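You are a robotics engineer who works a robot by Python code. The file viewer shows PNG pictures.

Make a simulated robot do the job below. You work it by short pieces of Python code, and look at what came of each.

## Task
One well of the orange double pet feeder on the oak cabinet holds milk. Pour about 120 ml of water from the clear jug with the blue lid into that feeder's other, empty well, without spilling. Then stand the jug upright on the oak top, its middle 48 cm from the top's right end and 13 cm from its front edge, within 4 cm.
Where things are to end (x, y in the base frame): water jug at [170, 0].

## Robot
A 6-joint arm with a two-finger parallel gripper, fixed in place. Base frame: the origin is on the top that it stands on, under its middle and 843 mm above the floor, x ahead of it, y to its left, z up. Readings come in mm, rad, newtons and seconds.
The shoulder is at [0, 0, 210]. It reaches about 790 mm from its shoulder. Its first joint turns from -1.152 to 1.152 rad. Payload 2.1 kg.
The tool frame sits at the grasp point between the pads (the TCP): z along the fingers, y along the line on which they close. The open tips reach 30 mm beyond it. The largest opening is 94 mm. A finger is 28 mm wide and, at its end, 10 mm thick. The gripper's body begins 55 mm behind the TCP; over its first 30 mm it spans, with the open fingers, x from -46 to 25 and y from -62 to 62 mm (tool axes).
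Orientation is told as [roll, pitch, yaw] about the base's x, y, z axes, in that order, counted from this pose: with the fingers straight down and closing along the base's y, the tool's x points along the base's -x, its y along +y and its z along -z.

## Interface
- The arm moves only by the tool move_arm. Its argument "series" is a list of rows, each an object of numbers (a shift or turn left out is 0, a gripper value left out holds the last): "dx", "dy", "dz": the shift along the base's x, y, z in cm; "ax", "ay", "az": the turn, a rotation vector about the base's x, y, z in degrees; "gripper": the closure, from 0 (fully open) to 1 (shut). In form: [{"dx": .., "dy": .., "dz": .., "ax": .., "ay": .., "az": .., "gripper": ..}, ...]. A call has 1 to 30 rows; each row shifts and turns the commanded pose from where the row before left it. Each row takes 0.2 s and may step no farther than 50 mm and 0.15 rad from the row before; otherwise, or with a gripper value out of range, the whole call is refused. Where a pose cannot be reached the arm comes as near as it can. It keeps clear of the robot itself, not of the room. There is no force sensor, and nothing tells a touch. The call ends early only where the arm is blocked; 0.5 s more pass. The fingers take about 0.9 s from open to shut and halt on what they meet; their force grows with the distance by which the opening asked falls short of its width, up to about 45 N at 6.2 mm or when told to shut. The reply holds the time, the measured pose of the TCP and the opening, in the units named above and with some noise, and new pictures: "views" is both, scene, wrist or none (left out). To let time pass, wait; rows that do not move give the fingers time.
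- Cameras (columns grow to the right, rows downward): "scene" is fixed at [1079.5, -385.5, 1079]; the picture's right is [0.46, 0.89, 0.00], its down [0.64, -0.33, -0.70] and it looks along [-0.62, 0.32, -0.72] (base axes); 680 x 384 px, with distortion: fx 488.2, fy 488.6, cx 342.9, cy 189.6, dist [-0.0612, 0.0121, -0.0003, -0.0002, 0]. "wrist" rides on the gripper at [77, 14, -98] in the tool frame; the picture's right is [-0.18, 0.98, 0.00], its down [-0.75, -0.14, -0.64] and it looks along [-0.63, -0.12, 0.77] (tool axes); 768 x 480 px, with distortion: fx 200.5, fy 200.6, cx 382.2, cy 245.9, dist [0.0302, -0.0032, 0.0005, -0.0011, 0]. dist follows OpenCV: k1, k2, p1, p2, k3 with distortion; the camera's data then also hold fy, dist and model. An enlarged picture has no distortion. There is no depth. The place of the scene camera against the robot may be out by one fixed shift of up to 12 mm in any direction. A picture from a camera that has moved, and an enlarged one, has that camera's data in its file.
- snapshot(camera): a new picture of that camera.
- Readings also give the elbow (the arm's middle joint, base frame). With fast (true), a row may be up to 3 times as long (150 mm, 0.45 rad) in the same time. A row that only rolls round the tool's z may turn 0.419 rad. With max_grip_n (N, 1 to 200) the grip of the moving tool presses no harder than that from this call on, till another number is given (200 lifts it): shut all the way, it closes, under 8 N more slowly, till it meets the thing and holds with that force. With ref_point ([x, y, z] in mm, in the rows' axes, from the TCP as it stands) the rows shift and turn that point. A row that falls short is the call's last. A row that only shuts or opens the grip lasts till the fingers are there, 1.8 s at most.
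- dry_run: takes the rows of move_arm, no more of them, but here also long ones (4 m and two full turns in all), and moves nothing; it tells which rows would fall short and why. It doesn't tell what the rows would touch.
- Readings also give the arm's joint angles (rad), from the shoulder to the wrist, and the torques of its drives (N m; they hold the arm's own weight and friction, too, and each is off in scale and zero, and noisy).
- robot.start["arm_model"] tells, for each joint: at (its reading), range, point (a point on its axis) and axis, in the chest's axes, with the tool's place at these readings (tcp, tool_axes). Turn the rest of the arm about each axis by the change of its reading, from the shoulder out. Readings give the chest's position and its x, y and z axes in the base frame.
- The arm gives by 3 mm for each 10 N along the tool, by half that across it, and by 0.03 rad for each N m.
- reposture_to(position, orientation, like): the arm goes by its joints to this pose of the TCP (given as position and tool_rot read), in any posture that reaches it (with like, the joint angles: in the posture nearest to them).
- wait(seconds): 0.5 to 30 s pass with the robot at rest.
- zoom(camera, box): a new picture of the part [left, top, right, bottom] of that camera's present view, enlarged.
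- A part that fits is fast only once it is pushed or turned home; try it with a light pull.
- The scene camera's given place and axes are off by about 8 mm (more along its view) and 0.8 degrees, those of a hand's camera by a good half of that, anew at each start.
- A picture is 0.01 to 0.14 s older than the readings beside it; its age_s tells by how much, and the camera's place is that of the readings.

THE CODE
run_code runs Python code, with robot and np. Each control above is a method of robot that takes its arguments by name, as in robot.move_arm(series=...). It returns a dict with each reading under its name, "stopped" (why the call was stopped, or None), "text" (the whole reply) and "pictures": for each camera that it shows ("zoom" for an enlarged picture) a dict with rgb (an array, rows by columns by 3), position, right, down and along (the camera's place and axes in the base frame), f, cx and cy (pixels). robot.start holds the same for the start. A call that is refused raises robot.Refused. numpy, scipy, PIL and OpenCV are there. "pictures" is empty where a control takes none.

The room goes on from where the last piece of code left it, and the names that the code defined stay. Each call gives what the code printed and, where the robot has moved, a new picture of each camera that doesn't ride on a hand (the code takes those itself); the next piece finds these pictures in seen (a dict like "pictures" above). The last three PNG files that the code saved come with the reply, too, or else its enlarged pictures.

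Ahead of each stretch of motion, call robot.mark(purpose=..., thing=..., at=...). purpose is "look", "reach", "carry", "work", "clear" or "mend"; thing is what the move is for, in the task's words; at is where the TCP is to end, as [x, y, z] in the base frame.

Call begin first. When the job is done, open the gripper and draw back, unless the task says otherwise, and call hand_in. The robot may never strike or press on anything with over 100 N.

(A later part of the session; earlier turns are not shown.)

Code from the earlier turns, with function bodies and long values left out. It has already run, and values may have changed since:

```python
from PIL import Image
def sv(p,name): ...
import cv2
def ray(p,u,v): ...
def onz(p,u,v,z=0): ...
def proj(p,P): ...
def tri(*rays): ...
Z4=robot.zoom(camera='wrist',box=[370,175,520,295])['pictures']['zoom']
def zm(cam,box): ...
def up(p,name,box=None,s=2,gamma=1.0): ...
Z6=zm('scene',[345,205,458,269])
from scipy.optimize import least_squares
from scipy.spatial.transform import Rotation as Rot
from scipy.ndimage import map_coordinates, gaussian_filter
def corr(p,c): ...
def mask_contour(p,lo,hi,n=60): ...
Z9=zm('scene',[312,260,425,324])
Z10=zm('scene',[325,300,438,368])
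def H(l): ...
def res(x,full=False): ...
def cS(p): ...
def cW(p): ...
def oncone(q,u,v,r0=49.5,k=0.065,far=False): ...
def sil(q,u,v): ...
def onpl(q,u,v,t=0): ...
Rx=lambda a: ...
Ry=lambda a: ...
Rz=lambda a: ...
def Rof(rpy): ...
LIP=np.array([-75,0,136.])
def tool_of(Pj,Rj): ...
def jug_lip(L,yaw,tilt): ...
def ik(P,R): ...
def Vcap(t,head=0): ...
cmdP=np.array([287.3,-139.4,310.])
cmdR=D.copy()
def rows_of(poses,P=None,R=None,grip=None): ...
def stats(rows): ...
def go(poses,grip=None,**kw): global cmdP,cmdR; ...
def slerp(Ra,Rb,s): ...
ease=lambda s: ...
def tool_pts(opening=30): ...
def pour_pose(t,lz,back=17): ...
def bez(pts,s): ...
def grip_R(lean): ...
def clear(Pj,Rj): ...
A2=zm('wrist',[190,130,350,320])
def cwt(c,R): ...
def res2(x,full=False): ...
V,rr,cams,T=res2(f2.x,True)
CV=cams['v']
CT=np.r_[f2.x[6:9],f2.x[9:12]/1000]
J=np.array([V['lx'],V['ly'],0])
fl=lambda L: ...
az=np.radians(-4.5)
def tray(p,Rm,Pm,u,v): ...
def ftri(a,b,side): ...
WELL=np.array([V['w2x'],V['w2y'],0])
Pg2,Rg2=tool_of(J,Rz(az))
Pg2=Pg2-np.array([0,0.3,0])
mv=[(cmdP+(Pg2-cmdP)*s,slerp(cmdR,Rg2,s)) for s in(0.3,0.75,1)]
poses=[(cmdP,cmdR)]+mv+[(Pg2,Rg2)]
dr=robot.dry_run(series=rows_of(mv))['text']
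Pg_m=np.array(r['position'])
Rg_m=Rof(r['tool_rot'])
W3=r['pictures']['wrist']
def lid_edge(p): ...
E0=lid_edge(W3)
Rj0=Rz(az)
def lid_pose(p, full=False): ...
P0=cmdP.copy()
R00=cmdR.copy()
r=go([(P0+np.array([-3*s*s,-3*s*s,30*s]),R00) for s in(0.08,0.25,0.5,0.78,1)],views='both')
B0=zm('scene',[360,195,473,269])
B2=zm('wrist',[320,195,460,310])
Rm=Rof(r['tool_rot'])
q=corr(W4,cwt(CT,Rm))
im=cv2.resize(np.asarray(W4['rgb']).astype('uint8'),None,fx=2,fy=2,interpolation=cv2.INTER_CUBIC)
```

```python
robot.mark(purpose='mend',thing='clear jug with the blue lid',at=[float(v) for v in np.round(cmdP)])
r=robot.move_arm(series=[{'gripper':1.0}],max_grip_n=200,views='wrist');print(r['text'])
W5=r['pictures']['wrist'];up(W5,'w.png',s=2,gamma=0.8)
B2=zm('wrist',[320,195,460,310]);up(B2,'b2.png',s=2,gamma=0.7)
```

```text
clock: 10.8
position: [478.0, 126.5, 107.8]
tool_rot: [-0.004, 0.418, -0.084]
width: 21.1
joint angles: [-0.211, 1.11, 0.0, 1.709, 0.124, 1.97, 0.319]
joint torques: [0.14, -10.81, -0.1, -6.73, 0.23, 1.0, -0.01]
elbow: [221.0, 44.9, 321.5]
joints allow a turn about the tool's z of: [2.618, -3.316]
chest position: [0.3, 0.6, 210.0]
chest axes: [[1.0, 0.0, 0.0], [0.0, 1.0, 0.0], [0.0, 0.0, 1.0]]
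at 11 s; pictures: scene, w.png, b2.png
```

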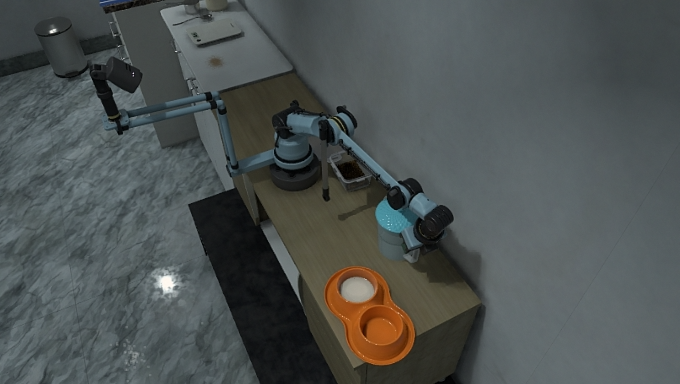

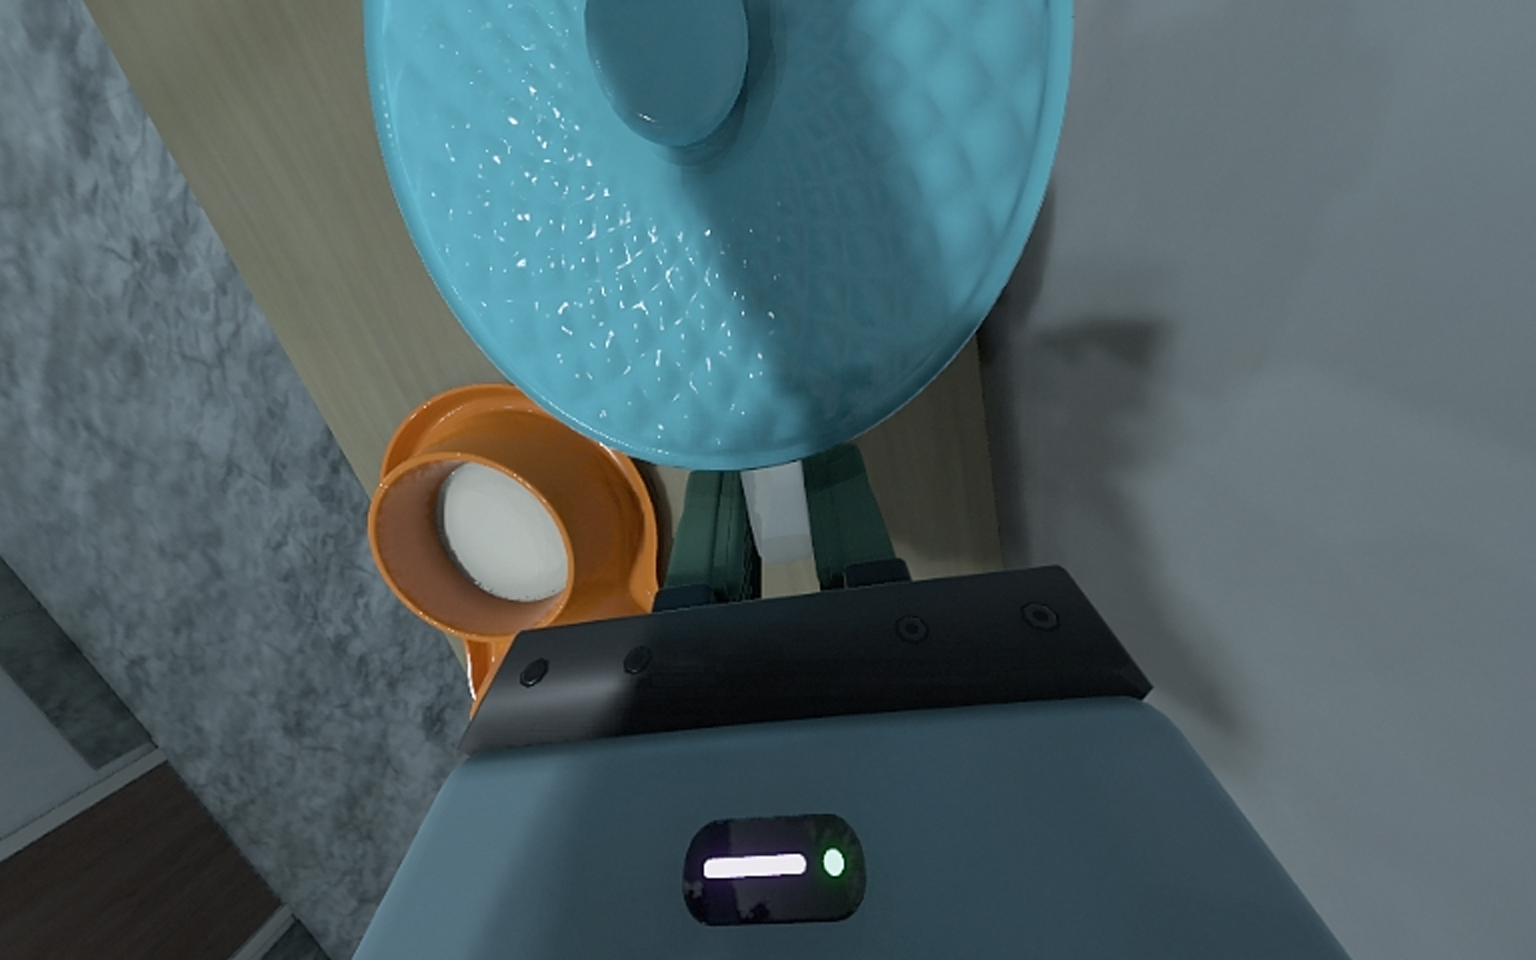

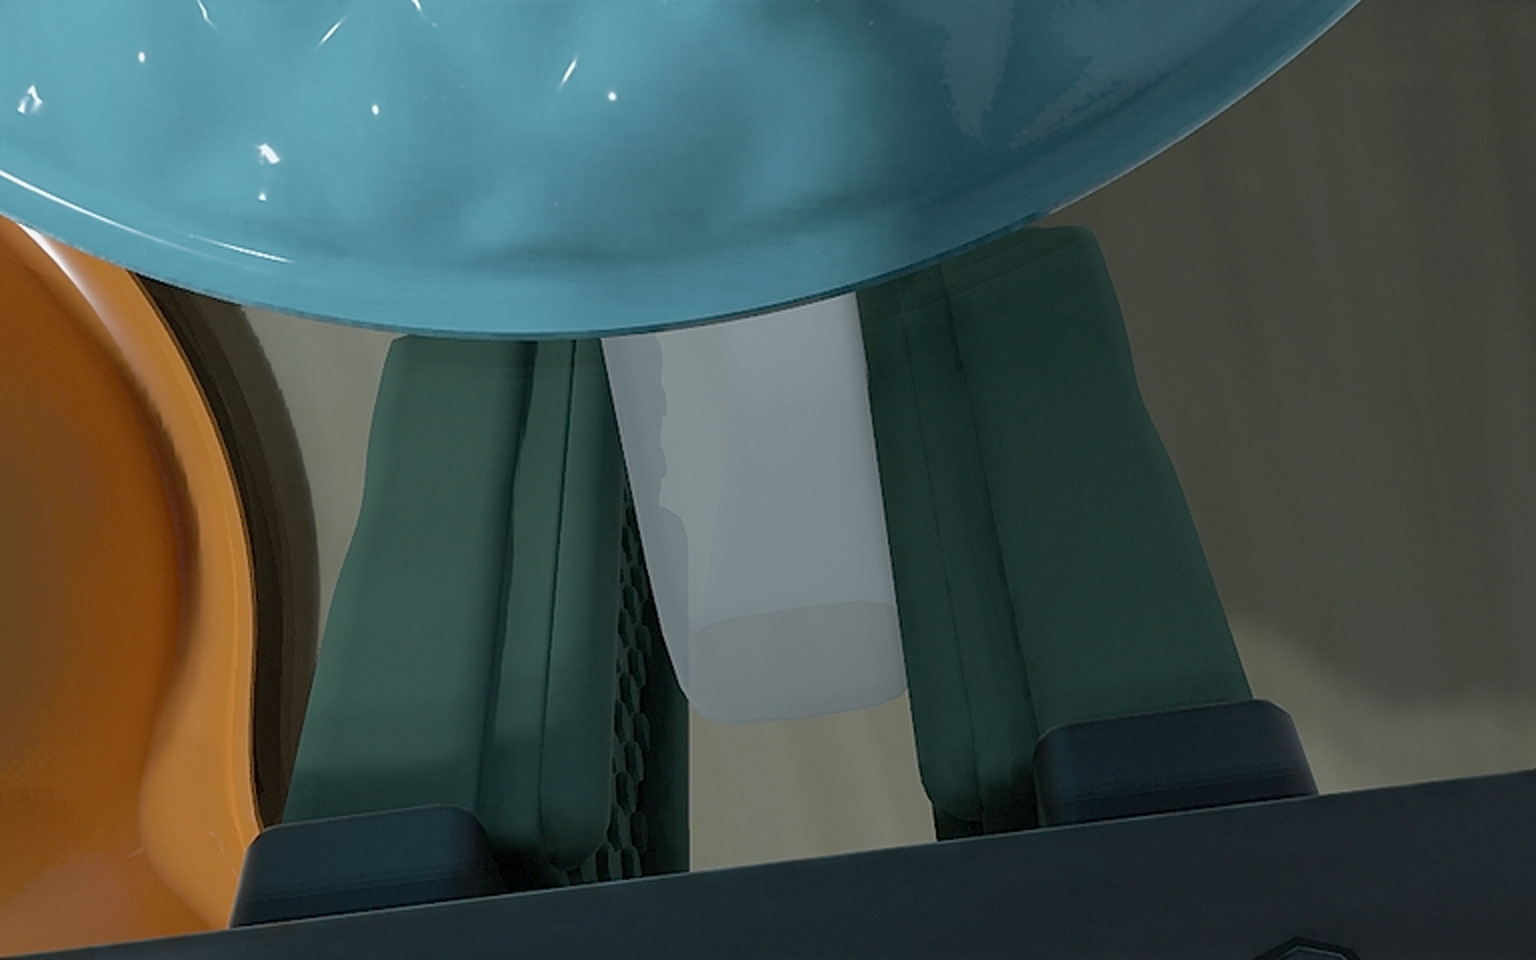

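```python
def edge_refine(p,pts3d_fn,q,rng=12,chan='blue'):
    im=np.asarray(p['rgb']).astype(float);b=gaussian_filter((im[...,2]+im[...,1]-2*im[...,0])/(im.sum(2)+20),0.8)
    uv=proj(q,pts3d_fn);t=np.gradient(uv,axis=0);n=np.c_[t[:,1],-t[:,0]];n/=np.linalg.norm(n,axis=1)[:,None]
    c=uv.mean(0);out=[]
    for p_,n_ in zip(uv,n):
        if n_@(p_-c)<0:n_=-n_
        s=np.arange(-rng,rng,0.25);xy=p_+s[:,None]*n_
        if xy.min()<2 or xy[:,0].max()>b.shape[1]-3 or xy[:,1].max()>b.shape[0]-3: continue
        v=map_coordinates(b,[xy[:,1],xy[:,0]],order=1);g=-np.gradient(v)
        i=g.argmax()
        if v[max(i-10,0)]-v[min(i+10,len(v)-1)]>0.12: out.append(xy[i])
    return np.array(out)
def circ(Pj,Rj,r_,z,n=120): 
    a=np.linspace(-np.pi,np.pi,n,endpoint=False);return Pj+np.c_[r_*np.cos(a),r_*np.sin(a),np.full(n,z)]@Rj.T
def fit_lid(views,Pj,Rj,it=3,rng=(20,8,4),prior=None):
    for k in range(it):
        E=[]
        for p,q in views:
            X=circ(Pj,Rj,V['lr'],V['lz']);X=X[((X-q['position'])@q['along'])>15]
            E.append(edge_refine(p,X,q,rng[k]))
        c0=Pj+Rj@[0,0,V['lz']]
        def mk(x):
            R=Rj@Rot.from_rotvec([x[3]/100,x[4]/100,0]).as_matrix();return c0+x[:3]-R@[0,0,V['lz']],R
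        rays=[ray(q,u,v) for (p,q),e in zip(views,E) for u,v in e]
        O=np.array([a for a,b in rays]);Dd=np.array([b for a,b in rays])
        def g(x):
            P,R=mk(x);o=(O-P)@R;d=Dd@R;X=o+d*((V['lz']-o[:,2])/d[:,2])[:,None];return np.hypot(X[:,0],X[:,1])-V['lr']
        ff=least_squares(g,np.zeros(5),loss='soft_l1',f_scale=0.2);Pj,Rj=mk(ff.x)
    return Pj,Rj,[len(e) for e in E],round(float(np.median(np.abs(ff.fun))),2)
Pm=np.array(r['position']);Rm=Rof(r['tool_rot'])
B0=zm('scene',[345,185,473,269]);up(B0,'b0.png',s=2,gamma=0.75)
for vs in([(W5,corr(W5,cwt(CT,Rm)))],[(W5,corr(W5,cwt(CT,Rm))),(B0,cS(B0))],[(W3,corr(W3,cwt(CT,Rg_m)))],[(W4,corr(W4,cwt(CT,Rm)))]):
    Pj,Rj,n_,e_=fit_lid(vs,J,Rz(az));print(np.round(Pj,1),np.round(Pj+Rj@[0,0,V['lz']],1),np.round(np.degrees(Rj[:2,2]),1),n_,e_)
im=cv2.resize(np.asarray(B0['rgb']).astype('uint8'),None,fx=2,fy=2,interpolation=cv2.INTER_CUBIC)
for X in(circ(J,np.eye(3),V['lr'],V['lz']),circ(J,np.eye(3),V['jr'],1.5)):
    for u,v in proj(cS(B0),X): cv2.circle(im,(int(2*u+.5),int(2*v+.5)),1,(255,255,0),-1)
Image.fromarray(im).save('b0.png')
```

```text
[401.6 136.2   0.9] [401.8 134.4 139.4] [ 0.1 -0.7] [65] 0.14
[400.  141.5   2.7] [401.5 133.1 140.9] [ 0.6 -3.5] [65, 53] 0.2
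[395.8 138.9   1.5] [398.3 135.7 139.9] [ 1.  -1.3] [55] 0.08
[401.1 135.5   0.5] [401.9 132.9 138.9] [ 0.3 -1.1] [67] 0.14
at 11 s; pictures: b0.png
```

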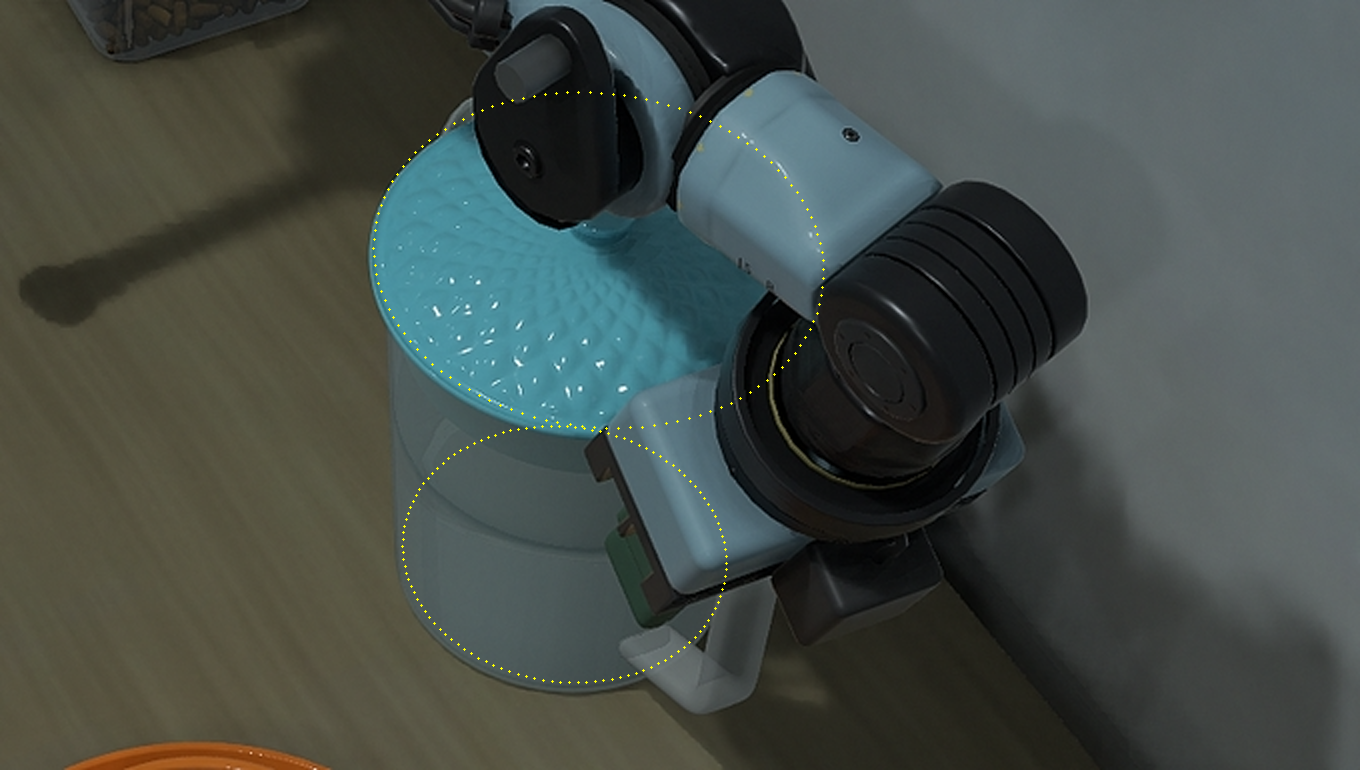

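```python
B4=zm('scene',[345,205,458,269])
def enh(p,box,lo=None,hi=None,s=3):
    im=np.asarray(p['rgb']).astype(float)[box[1]:box[3],box[0]:box[2]];im=gaussian_filter(im,(0.7,0.7,0))
    lo=np.percentile(im,3) if lo is None else lo;hi=np.percentile(im,85) if hi is None else hi
    return cv2.resize(np.clip((im-lo)/(hi-lo)*255,0,255).astype('uint8'),None,fx=s,fy=s,interpolation=cv2.INTER_CUBIC)
Image.fromarray(np.hstack([enh(Z6,[180,80,430,340],45,105),enh(B4,[180,80,430,340],45,105)])).save('o.png')
```

```text
at 11 s; pictures: o.png
```

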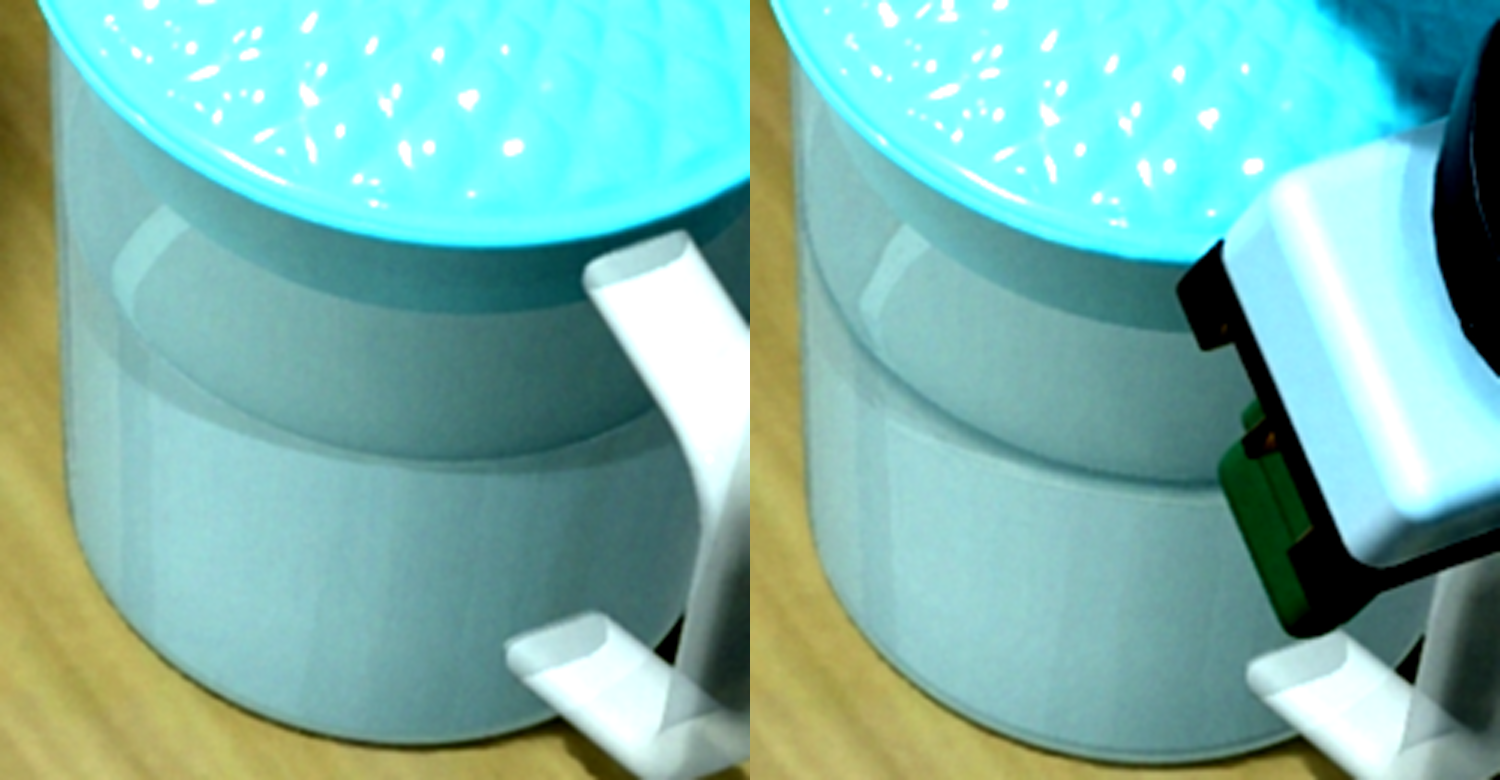

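```python
J=np.array([401.8,133.7,0]);az=np.radians(-5.2);Rj0=Rz(az)
Pjt=np.array([83.0,0,77.0]);Rjt=grip_R(24);Pg2,Rg2=tool_of(J,Rj0);print(Pg2)
mv=[(cmdP+(Pg2-cmdP)*s,slerp(cmdR,Rg2,s)) for s in(0.15,0.5,0.85,1)]
poses=[(cmdP,cmdR)]+mv+[(Pg2,Rg2)]
dr=robot.dry_run(series=rows_of(mv))['text'];print(dr)
if 'every row' in dr:
    robot.mark(purpose='mend',thing='clear jug with the blue lid',at=[float(v) for v in np.round(Pg2)])
    r=go(poses,grip=[0.69,0.69,0.69,0.69,0.69,1.0],views='both')
    Pg_m=np.array(r['position']);Rg_m=Rof(r['tool_rot']);tq_g=r['joint torques']
    W3=r['pictures']['wrist'];up(W3,'w.png',s=2,gamma=0.8)
    ref=fit_lid([(W3,corr(W3,cwt(CT,Rg_m)))],J,Rj0);print(ref[0]+ref[1]@[0,0,V['lz']],np.degrees(ref[1][:2,2]),ref[2:])
    B0=zm('scene',[360,205,473,269]);up(B0,'b0.png',s=2,gamma=0.75)
```

```text
[484.45840509 126.17749584  77.        ]
every row is in reach
clock: 13.8
position: [485.1, 125.4, 78.2]
tool_rot: [0.0, 0.417, -0.092]
width: 21.1
joint angles: [-0.209, 1.18, 0.0, 1.768, 0.129, 1.97, 0.326]
joint torques: [0.25, -10.7, 0.03, -6.82, 0.05, 0.67, 0.03]
elbow: [225.2, 46.7, 305.2]
joints allow a turn about the tool's z of: [2.618, -3.316]
chest position: [0.3, 0.6, 210.0]
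chest axes: [[1.0, 0.0, 0.0], [0.0, 1.0, 0.0], [0.0, 0.0, 1.0]]
err [ 0.6 -0.8  1.2] [-0.01 -0.11 -0.07]
[402.83336956 132.62563442 140.47271548] [ 0.85335623 -1.19829242] ([55], 0.07)
at 14 s; pictures: scene, w.png, b0.png
```

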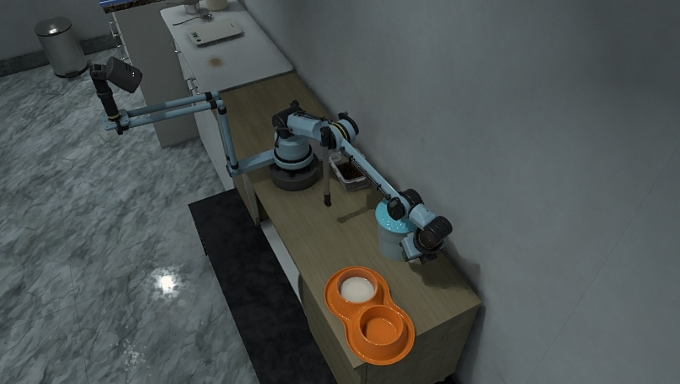

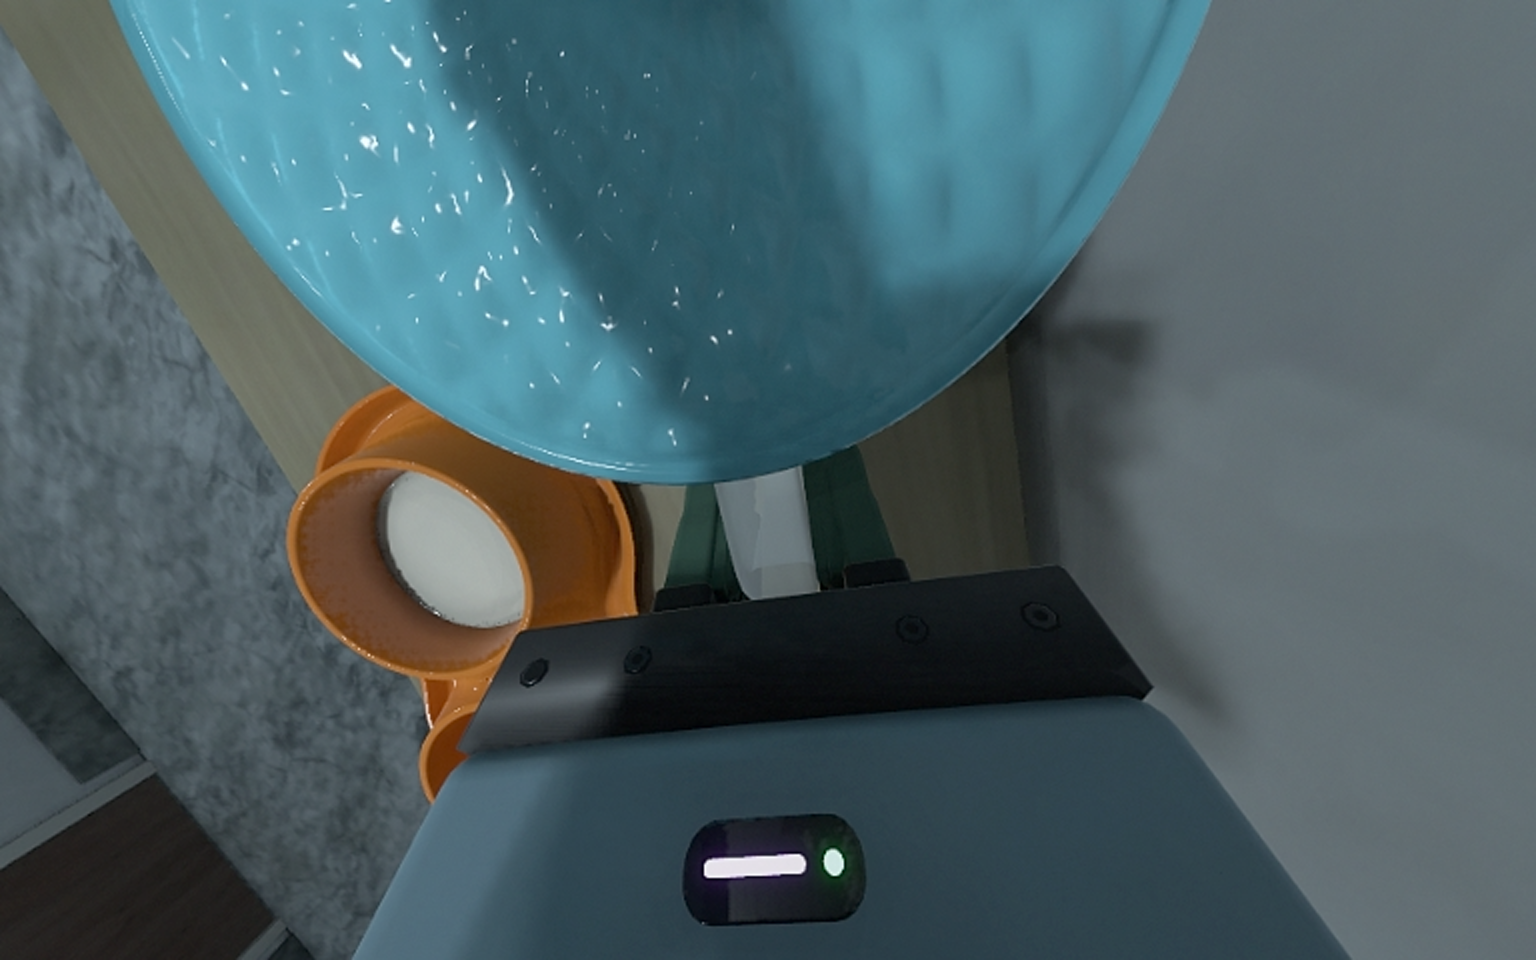

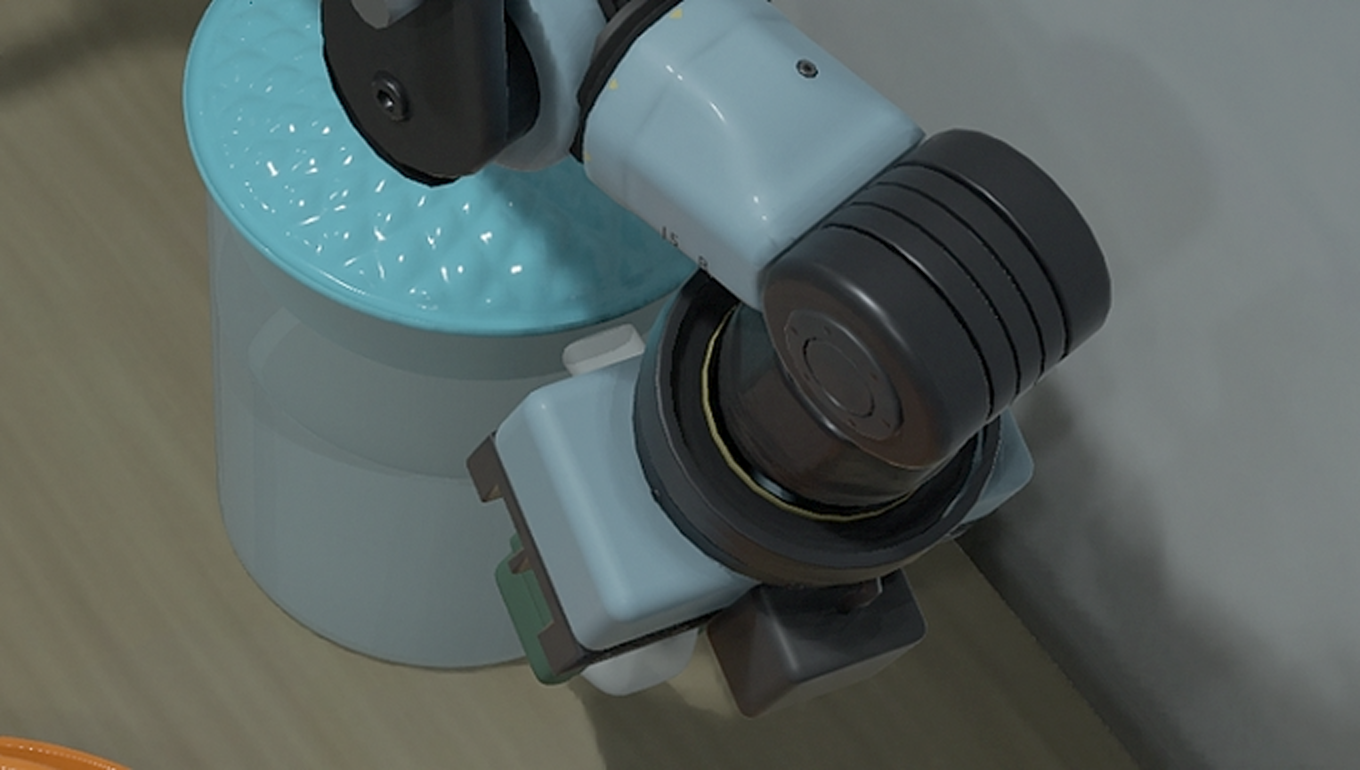

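```python
def inhand(r,init=None):
    Pm=np.array(r['position']);Rm=Rof(r['tool_rot']);p=r['pictures']['wrist']
    # fit in the frame of the reference grasp
    q=corr(W3,cwt(CT,Rg_m));pp=dict(W3);pp['rgb']=p['rgb']
    P_,R_,n_,e_=fit_lid([(pp,q)],*(init or ref[:2]))
    d=Rj0.T@(P_+R_@[0,0,V['lz']]-ref[0]-ref[1]@[0,0,V['lz']]);a=np.degrees(Rot.from_matrix(Rj0.T@R_@ref[1].T@Rj0).as_rotvec())
    print('lid shift in hand',np.round(d,1),'turn',np.round(a,2),n_,e_);return P_,R_
robot.mark(purpose='carry',thing='clear jug with the blue lid',at=[470.,-160.,150.])
P0=cmdP.copy();R00=cmdR.copy()
r=go([(P0+np.array([0,0,15*s]),R00) for s in(0.1,0.3,0.55,0.8,1)],grip=[1.0]*5,views='both')
W4=r['pictures']['wrist'];up(W4,'w.png',s=2,gamma=0.8);ih=inhand(r)
B0=zm('scene',[360,205,473,269]);up(B0,'b0.png',s=2,gamma=0.75)
```

```text
clock: 15.2
position: [485.0, 124.9, 92.7]
tool_rot: [0.0, 0.408, -0.092]
width: 21.1
joint angles: [-0.208, 1.15, 0.0, 1.73, 0.126, 1.962, 0.323]
joint torques: [0.18, -12.0, -0.05, -9.22, 0.6, 1.87, 0.0]
elbow: [227.9, 47.6, 311.1]
joints allow a turn about the tool's z of: [2.618, -3.316]
chest position: [0.3, 0.6, 210.0]
chest axes: [[1.0, 0.0, -0.0001], [0.0, 1.0, 0.0], [0.0001, 0.0, 1.0]]
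err [ 0.5 -1.3  0.7] [-0.06 -0.62 -0.07]
lid shift in hand [ 0.1 -0.1  0.1] turn [0.08 0.31 0.  ] [55] 0.06
at 15 s; pictures: scene, w.png, b0.png
```

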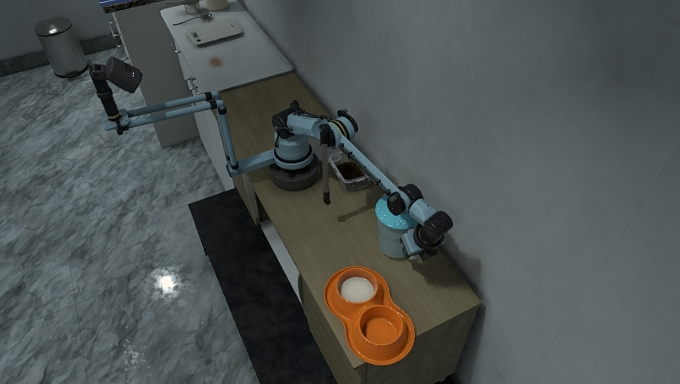

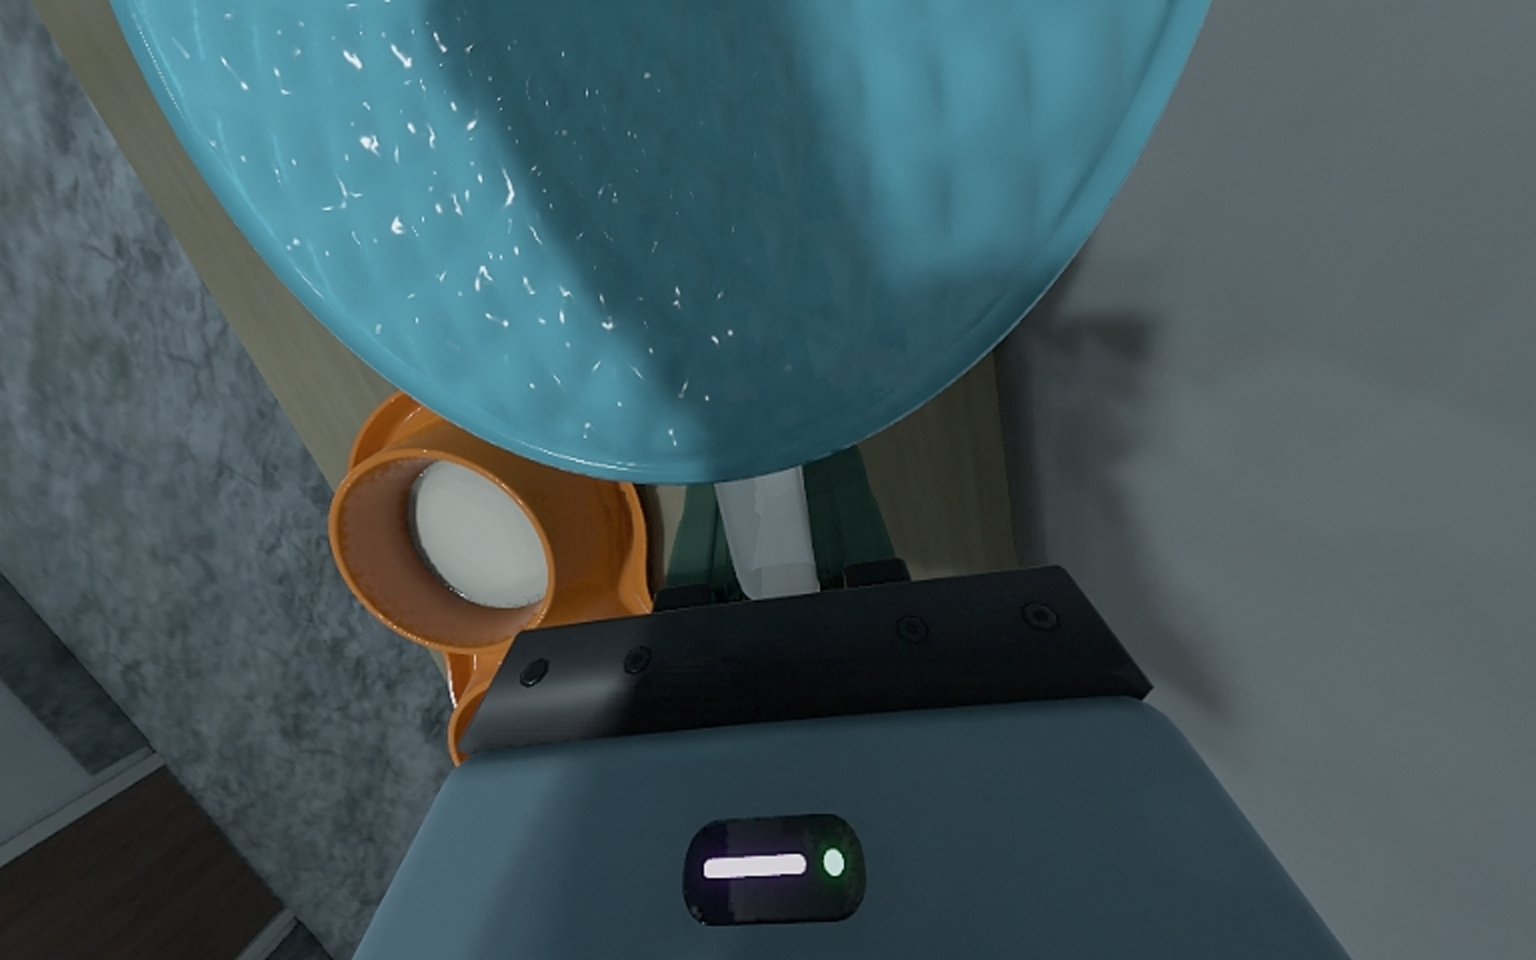

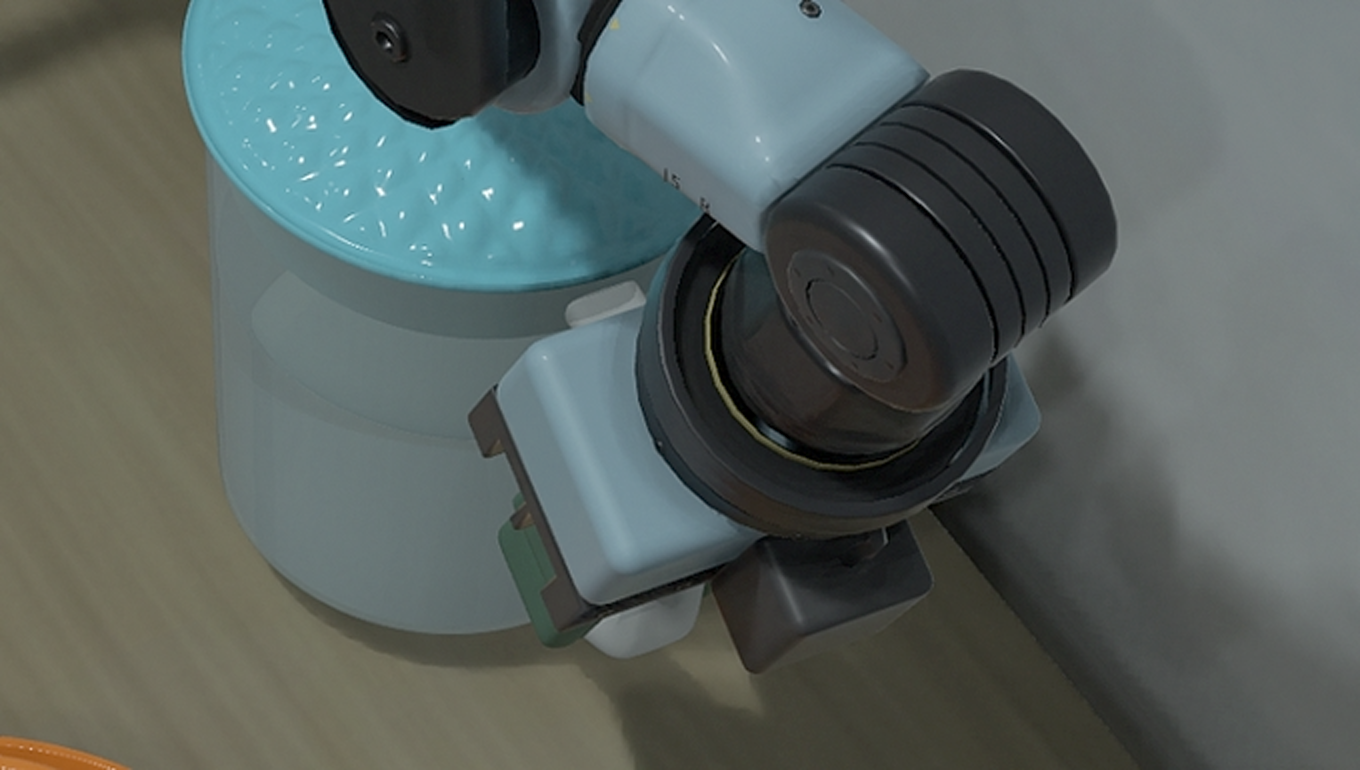

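```python
Jg=np.array([402.4,133.2,0]);Rjt=Rj0.T@Rg_m;Pjt=Rj0.T@(Pg_m-Jg);print(Pjt)
def jug_of(P,R):
    Rj=R@Rjt.T;return P-Rj@Pjt,Rj
YAW=-120
Pj_a,Rj_a=jug_of(cmdP,cmdR);Pj_b,Rj_b=pour_pose(31,120,19);print(Pj_a,Pj_b)
def sm(x): x=np.clip(x,0,1);return x*x*(3-2*x)
N=28;car=[];cj=[]
for i in range(1,N+1):
    u=i/N;yaw=np.degrees(az)+(YAW-np.degrees(az))*sm(u/0.86);t=31*sm((u-0.55)/0.45)
    s=sm(u/0.92);xy=bez([Pj_a,Pj_a+[5,-30,0],[470,-90,0],Pj_b],s)[:2]
    z=Pj_a[2]+(76-Pj_a[2])*sm(u/0.3)+(Pj_b[2]-76)*sm((u-0.66)/0.34)
    pj=(np.r_[xy,z],Rz(np.radians(yaw))@Ry(-np.radians(t)));cj.append(pj);car.append(tool_of(*pj))
    if i%2==0: print(i,np.round(pj[0]),round(yaw),round(t),np.round(car[-1][0]),clear(*pj))
print(stats(rows_of(car)))
print(robot.dry_run(series=rows_of(car))['text'])
ss=[tool_of(*pour_pose(t,lz,19)) for t,lz in((36,108),(39,102),(42,97),(45,94),(47,93),(49,92),(51,92))]
print([clear(*jug_of(*p)) for p in ss])
print(robot.dry_run(series=rows_of(car[3::4]+ss))['text'])
```

```text
[83.06657389 -0.27258393 78.2       ]
[401.60258598 133.88800796  13.95622227] [ 535.11026775 -175.37146116   42.05310272]
2 [402. 132.  23.] -7 0 [484. 121. 101.] (60, 23)
4 [403. 126.  43.] -14 0 [484. 106. 121.] (61, 43)
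6 [407. 113.  64.] -23 0 [483.  80. 142.] (64, 64)
8 [414.  91.  76.] -35 0 [482.  43. 154.] (55, 76)
10 [424.  59.  76.] -48 0 [479.  -3. 154.] (30, 76)
12 [439.  19.  76.] -62 0 [477. -55. 154.] (25, 76)
14 [456. -25.  76.] -76 0 [ 475. -106.  154.] (25, 76)
16 [475. -68.  76.] -90 0 [ 475. -151.  154.] (25, 76)
18 [ 493. -107.   76.] -102 3 [ 477. -184.  159.] (23, 73)
20 [ 510. -138.   74.] -111 9 [ 485. -202.  164.] (15, 66)
22 [ 524. -160.   66.] -118 17 [ 497. -210.  164.] (23, 51)
24 [ 533. -172.   55.] -120 24 [ 510. -211.  160.] (26, 35)
26 [ 535. -175.   46.] -120 29 [ 517. -205.  155.] (18, 22)
28 [ 535. -175.   42.] -120 31 [ 519. -202.  152.] (15, 17)
(28, np.float64(26.0), np.float64(7.14))
every row is in reach
[(18, 15), (20, 19), (23, 24), (26, 30), (27, 34), (28, 39), (30, 43)]
would fall short: row 14 (row 14: the arm is stretched; short by 7.0 mm and 0.035 rad; no clear posture reaches the last pose from here; it does with the tool turned by [-0.122, -0.209, 0.122] rad about the base axes)
at 15 s; pictures: scene
```

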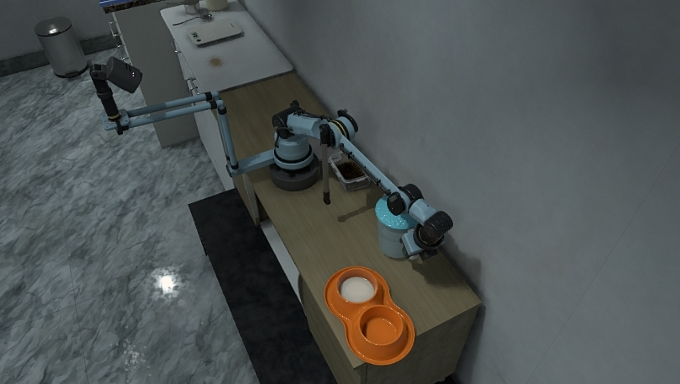

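```python
YAW=-121.5
Pj_b,Rj_b=pour_pose(31,121,19);car=[];cj=[]
for i in range(1,N+1):
    u=i/N;yaw=np.degrees(az)+(YAW-np.degrees(az))*sm(u/0.86);t=31*sm((u-0.57)/0.43)
    s=sm(u/0.9);xy=bez([Pj_a,Pj_a+[5,-30,0],[470,-90,0],Pj_b],s)[:2]
    z=Pj_a[2]+(78-Pj_a[2])*sm(u/0.3)+(Pj_b[2]-78)*sm((u-0.68)/0.32)
    pj=(np.r_[xy,z],Rz(np.radians(yaw))@Ry(-np.radians(t)));cj.append(pj);car.append(tool_of(*pj))
cl=[clear(*p) for p in cj];print(min(c[0] for c in cl),stats(rows_of(car)))
dr=robot.dry_run(series=rows_of(car))['text'];print(dr)
if 'every row' in dr and min(c[0] for c in cl)>=14:
    robot.mark(purpose='carry',thing='clear jug with the blue lid',at=[float(v) for v in np.round(car[-1][0])])
    r=go(car,grip=[1.0]*N,views='both')
    up(r['pictures']['wrist'],'w.png',s=1,gamma=0.8);ih=inhand(r)
    C0=zm('scene',[270,250,440,384]);up(C0,'c0.png',s=2,gamma=0.8)
    C1=zm('scene',[325,295,438,359]);up(C1,'c1.png',s=2,gamma=0.8)
```

```text
13 (28, np.float64(26.7), np.float64(7.23))
every row is in reach
at 15 s; pictures: scene
```

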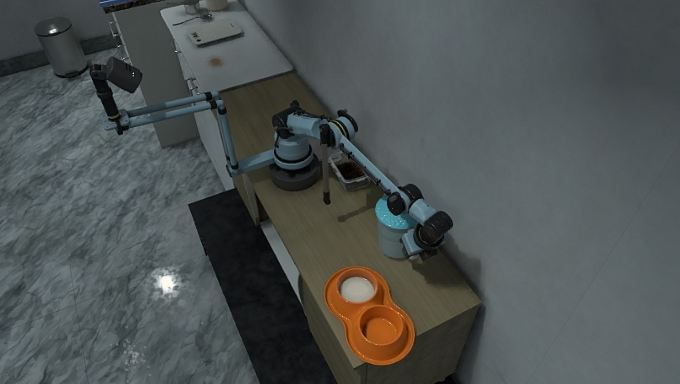

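```python
Pj_b,Rj_b=pour_pose(31,125,19);car=[];cj=[]
for i in range(1,N+1):
    u=i/N;yaw=np.degrees(az)+(YAW-np.degrees(az))*sm(u/0.86);t=31*sm((u-0.57)/0.43)
    s=sm(u/0.9);xy=bez([Pj_a,Pj_a+[5,-30,0],[470,-90,0],Pj_b],s)[:2]
    z=Pj_a[2]+(78-Pj_a[2])*sm(u/0.3)+(Pj_b[2]-78)*sm((u-0.68)/0.32)
    pj=(np.r_[xy,z],Rz(np.radians(yaw))@Ry(-np.radians(t)));cj.append(pj);car.append(tool_of(*pj))
cl=[clear(*p) for p in cj];print([c[0] for c in cl],stats(rows_of(car)))
dr=robot.dry_run(series=rows_of(car))['text'];print(dr)
if 'every row' in dr and min(c[0] for c in cl)>=14:
    robot.mark(purpose='carry',thing='clear jug with the blue lid',at=[float(v) for v in np.round(car[-1][0])])
    r=go(car,grip=[1.0]*N,views='both')
    up(r['pictures']['wrist'],'w.png',s=1,gamma=0.8);ih=inhand(r)
    C0=zm('scene',[270,250,440,384]);up(C0,'c0.png',s=2,gamma=0.8)
    C1=zm('scene',[325,295,438,359]);up(C1,'c1.png',s=2,gamma=0.8)
```

```text
[61, 60, 60, 61, 62, 64, 64, 54, 41, 30, 27, 27, 27, 27, 27, 27, 27, 25, 23, 20, 21, 26, 30, 31, 25, 20, 17, 16] (28, np.float64(26.7), np.float64(7.23))
every row is in reach
clock: 21.2
position: [514.9, -201.3, 158.5]
tool_rot: [-0.003, -0.126, -2.121]
width: 21.1
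joint angles: [0.328, 0.979, 0.0, 1.562, -0.122, 1.599, 1.792]
joint torques: [0.01, -11.2, -0.1, -9.78, 0.03, 0.09, 0.03]
elbow: [195.5, -68.8, 348.9]
joints allow a turn about the tool's z of: [1.222, -4.712]
chest position: [0.3, 0.6, 210.0]
chest axes: [[1.0, 0.0, -0.0001], [0.0, 1.0, 0.0], [0.0001, 0.0, 1.0]]
err [-0.4 -1.8  1.6] [0.01 0.23 0.02]
lid shift in hand [-0.1  0.9 -0.8] turn [-1.32 -0.27  0.02] [53] 0.06
at 22 s; pictures: scene, w.png, c0.png, c1.png
```

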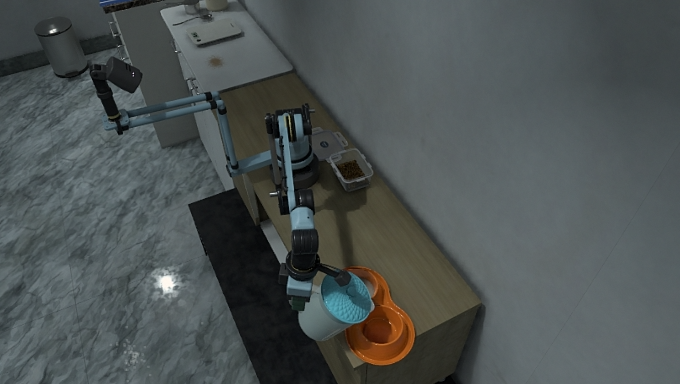

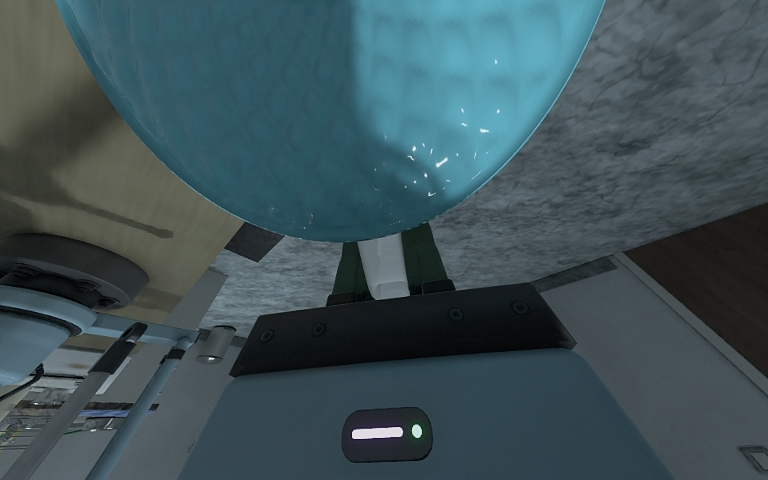

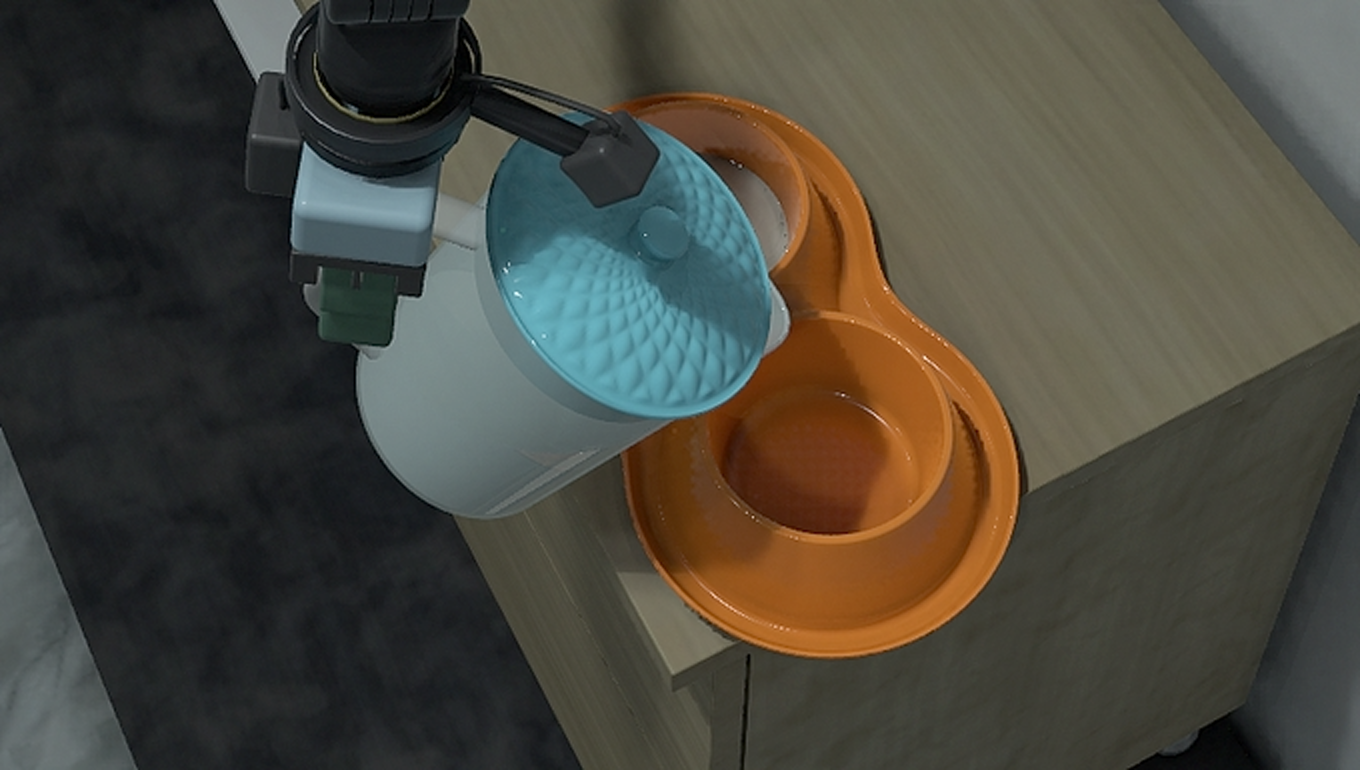

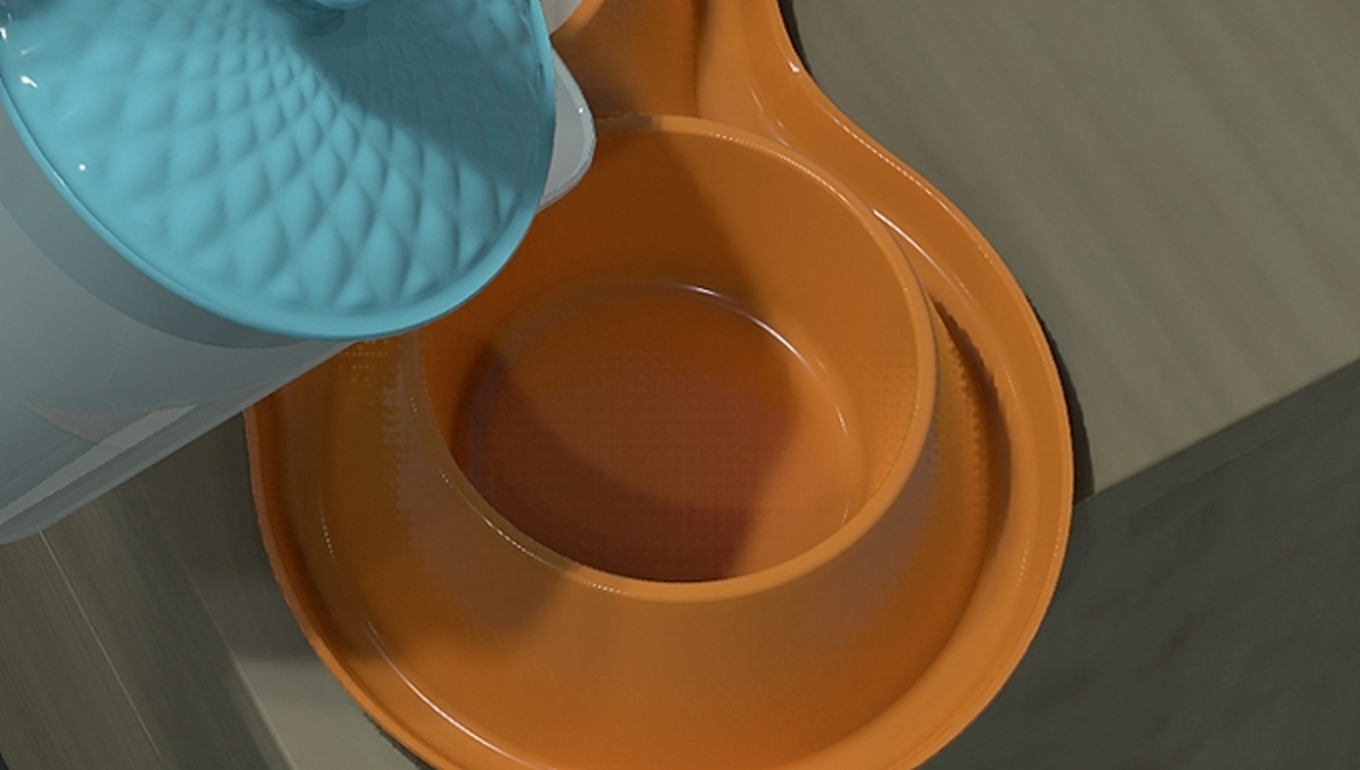

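```python
def fitc(sets,c,z0=15):
    def g(x): return [np.hypot(*(onz(q,u,v,x[0])[:2]-c))-x[1] for q,pts in sets for u,v in pts]
    ff=least_squares(g,[z0,43]);return np.round(ff.x,1),round(np.std(ff.fun),2)
c1=np.array([V['w1x'],V['w1y']]);c2=np.array([V['w2x'],V['w2y']])
milkS=(cS(Z9),H([(535,199),(440,220),(370,275),(335,345),(620,215),(700,268),(740,335),(748,385)]))
milkW=(cW(Z4),H([(625,490),(670,518),(730,526),(800,508),(855,474)]))
milkV=(corr(A2,CV),H([(600,272),(566,330),(570,410),(630,495),(710,549),(790,565),(850,550)]))
print('milk',fitc([milkS],c1),fitc([milkW],c1),fitc([milkV],c1),fitc([milkS,milkW,milkV],c1))
print('inner rim',fitc([(cS(Z10),H([(660,69),(520,110),(436,250),(470,380),(560,464),(680,493),(810,457),(890,360),(903,280),(860,160),(770,94)]))],c2,50))
print('floor edge',fitc([(cS(Z10),H([(650,197),(560,222),(520,275),(508,350),(740,222),(810,275),(850,350),(853,400)]))],c2,5))
print('floor edge W',fitc([(cW(Z4),H([(650,738),(700,755),(760,750),(820,722),(860,675)]))],c2,5))
print('floor edge V',fitc([(corr(A2,CV),H([(848,700),(865,750),(900,790),(935,808)]))],c2,5))
Pm=np.array(r['position']);Rm=Rof(r['tool_rot']);Pj,Rj=jug_of(Pm,Rm);L=Pj+Rj@LIP;print('lip',L,L-WELL)
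im=cv2.resize(np.asarray(C0['rgb']).astype('uint8'),None,fx=2,fy=2,interpolation=cv2.INTER_CUBIC)
for X in(circ(Pj,Rj,V['lr'],V['lz']),circ(Pj,Rj,V['jr'],1.5),circ(WELL,np.eye(3),53,50.6),np.array([L-[0,0,k] for k in range(0,125,5)])):
    for u,v in proj(cS(C0),X): cv2.circle(im,(int(2*u+.5),int(2*v+.5)),1,(255,255,0),-1)
Image.fromarray(im).save('c0.png')
```

```text
milk (array([23.4, 44.1]), np.float64(0.16)) (array([22. , 44.9]), np.float64(0.42)) (array([20.6, 45.7]), np.float64(0.4)) (array([22.1, 44.8]), np.float64(0.48))
inner rim (array([51.2, 49.2]), np.float64(0.29))
floor edge (array([15.4, 37.9]), np.float64(2.61))
floor edge W (array([ 9.2, 42.1]), np.float64(0.8))
floor edge V (array([13.1, 29.3]), np.float64(2.35))
lip [601.3110892  -60.50581986 126.31182537] [-10.46554142 -17.92439442 126.31182537]
at 22 s; pictures: c0.png
```

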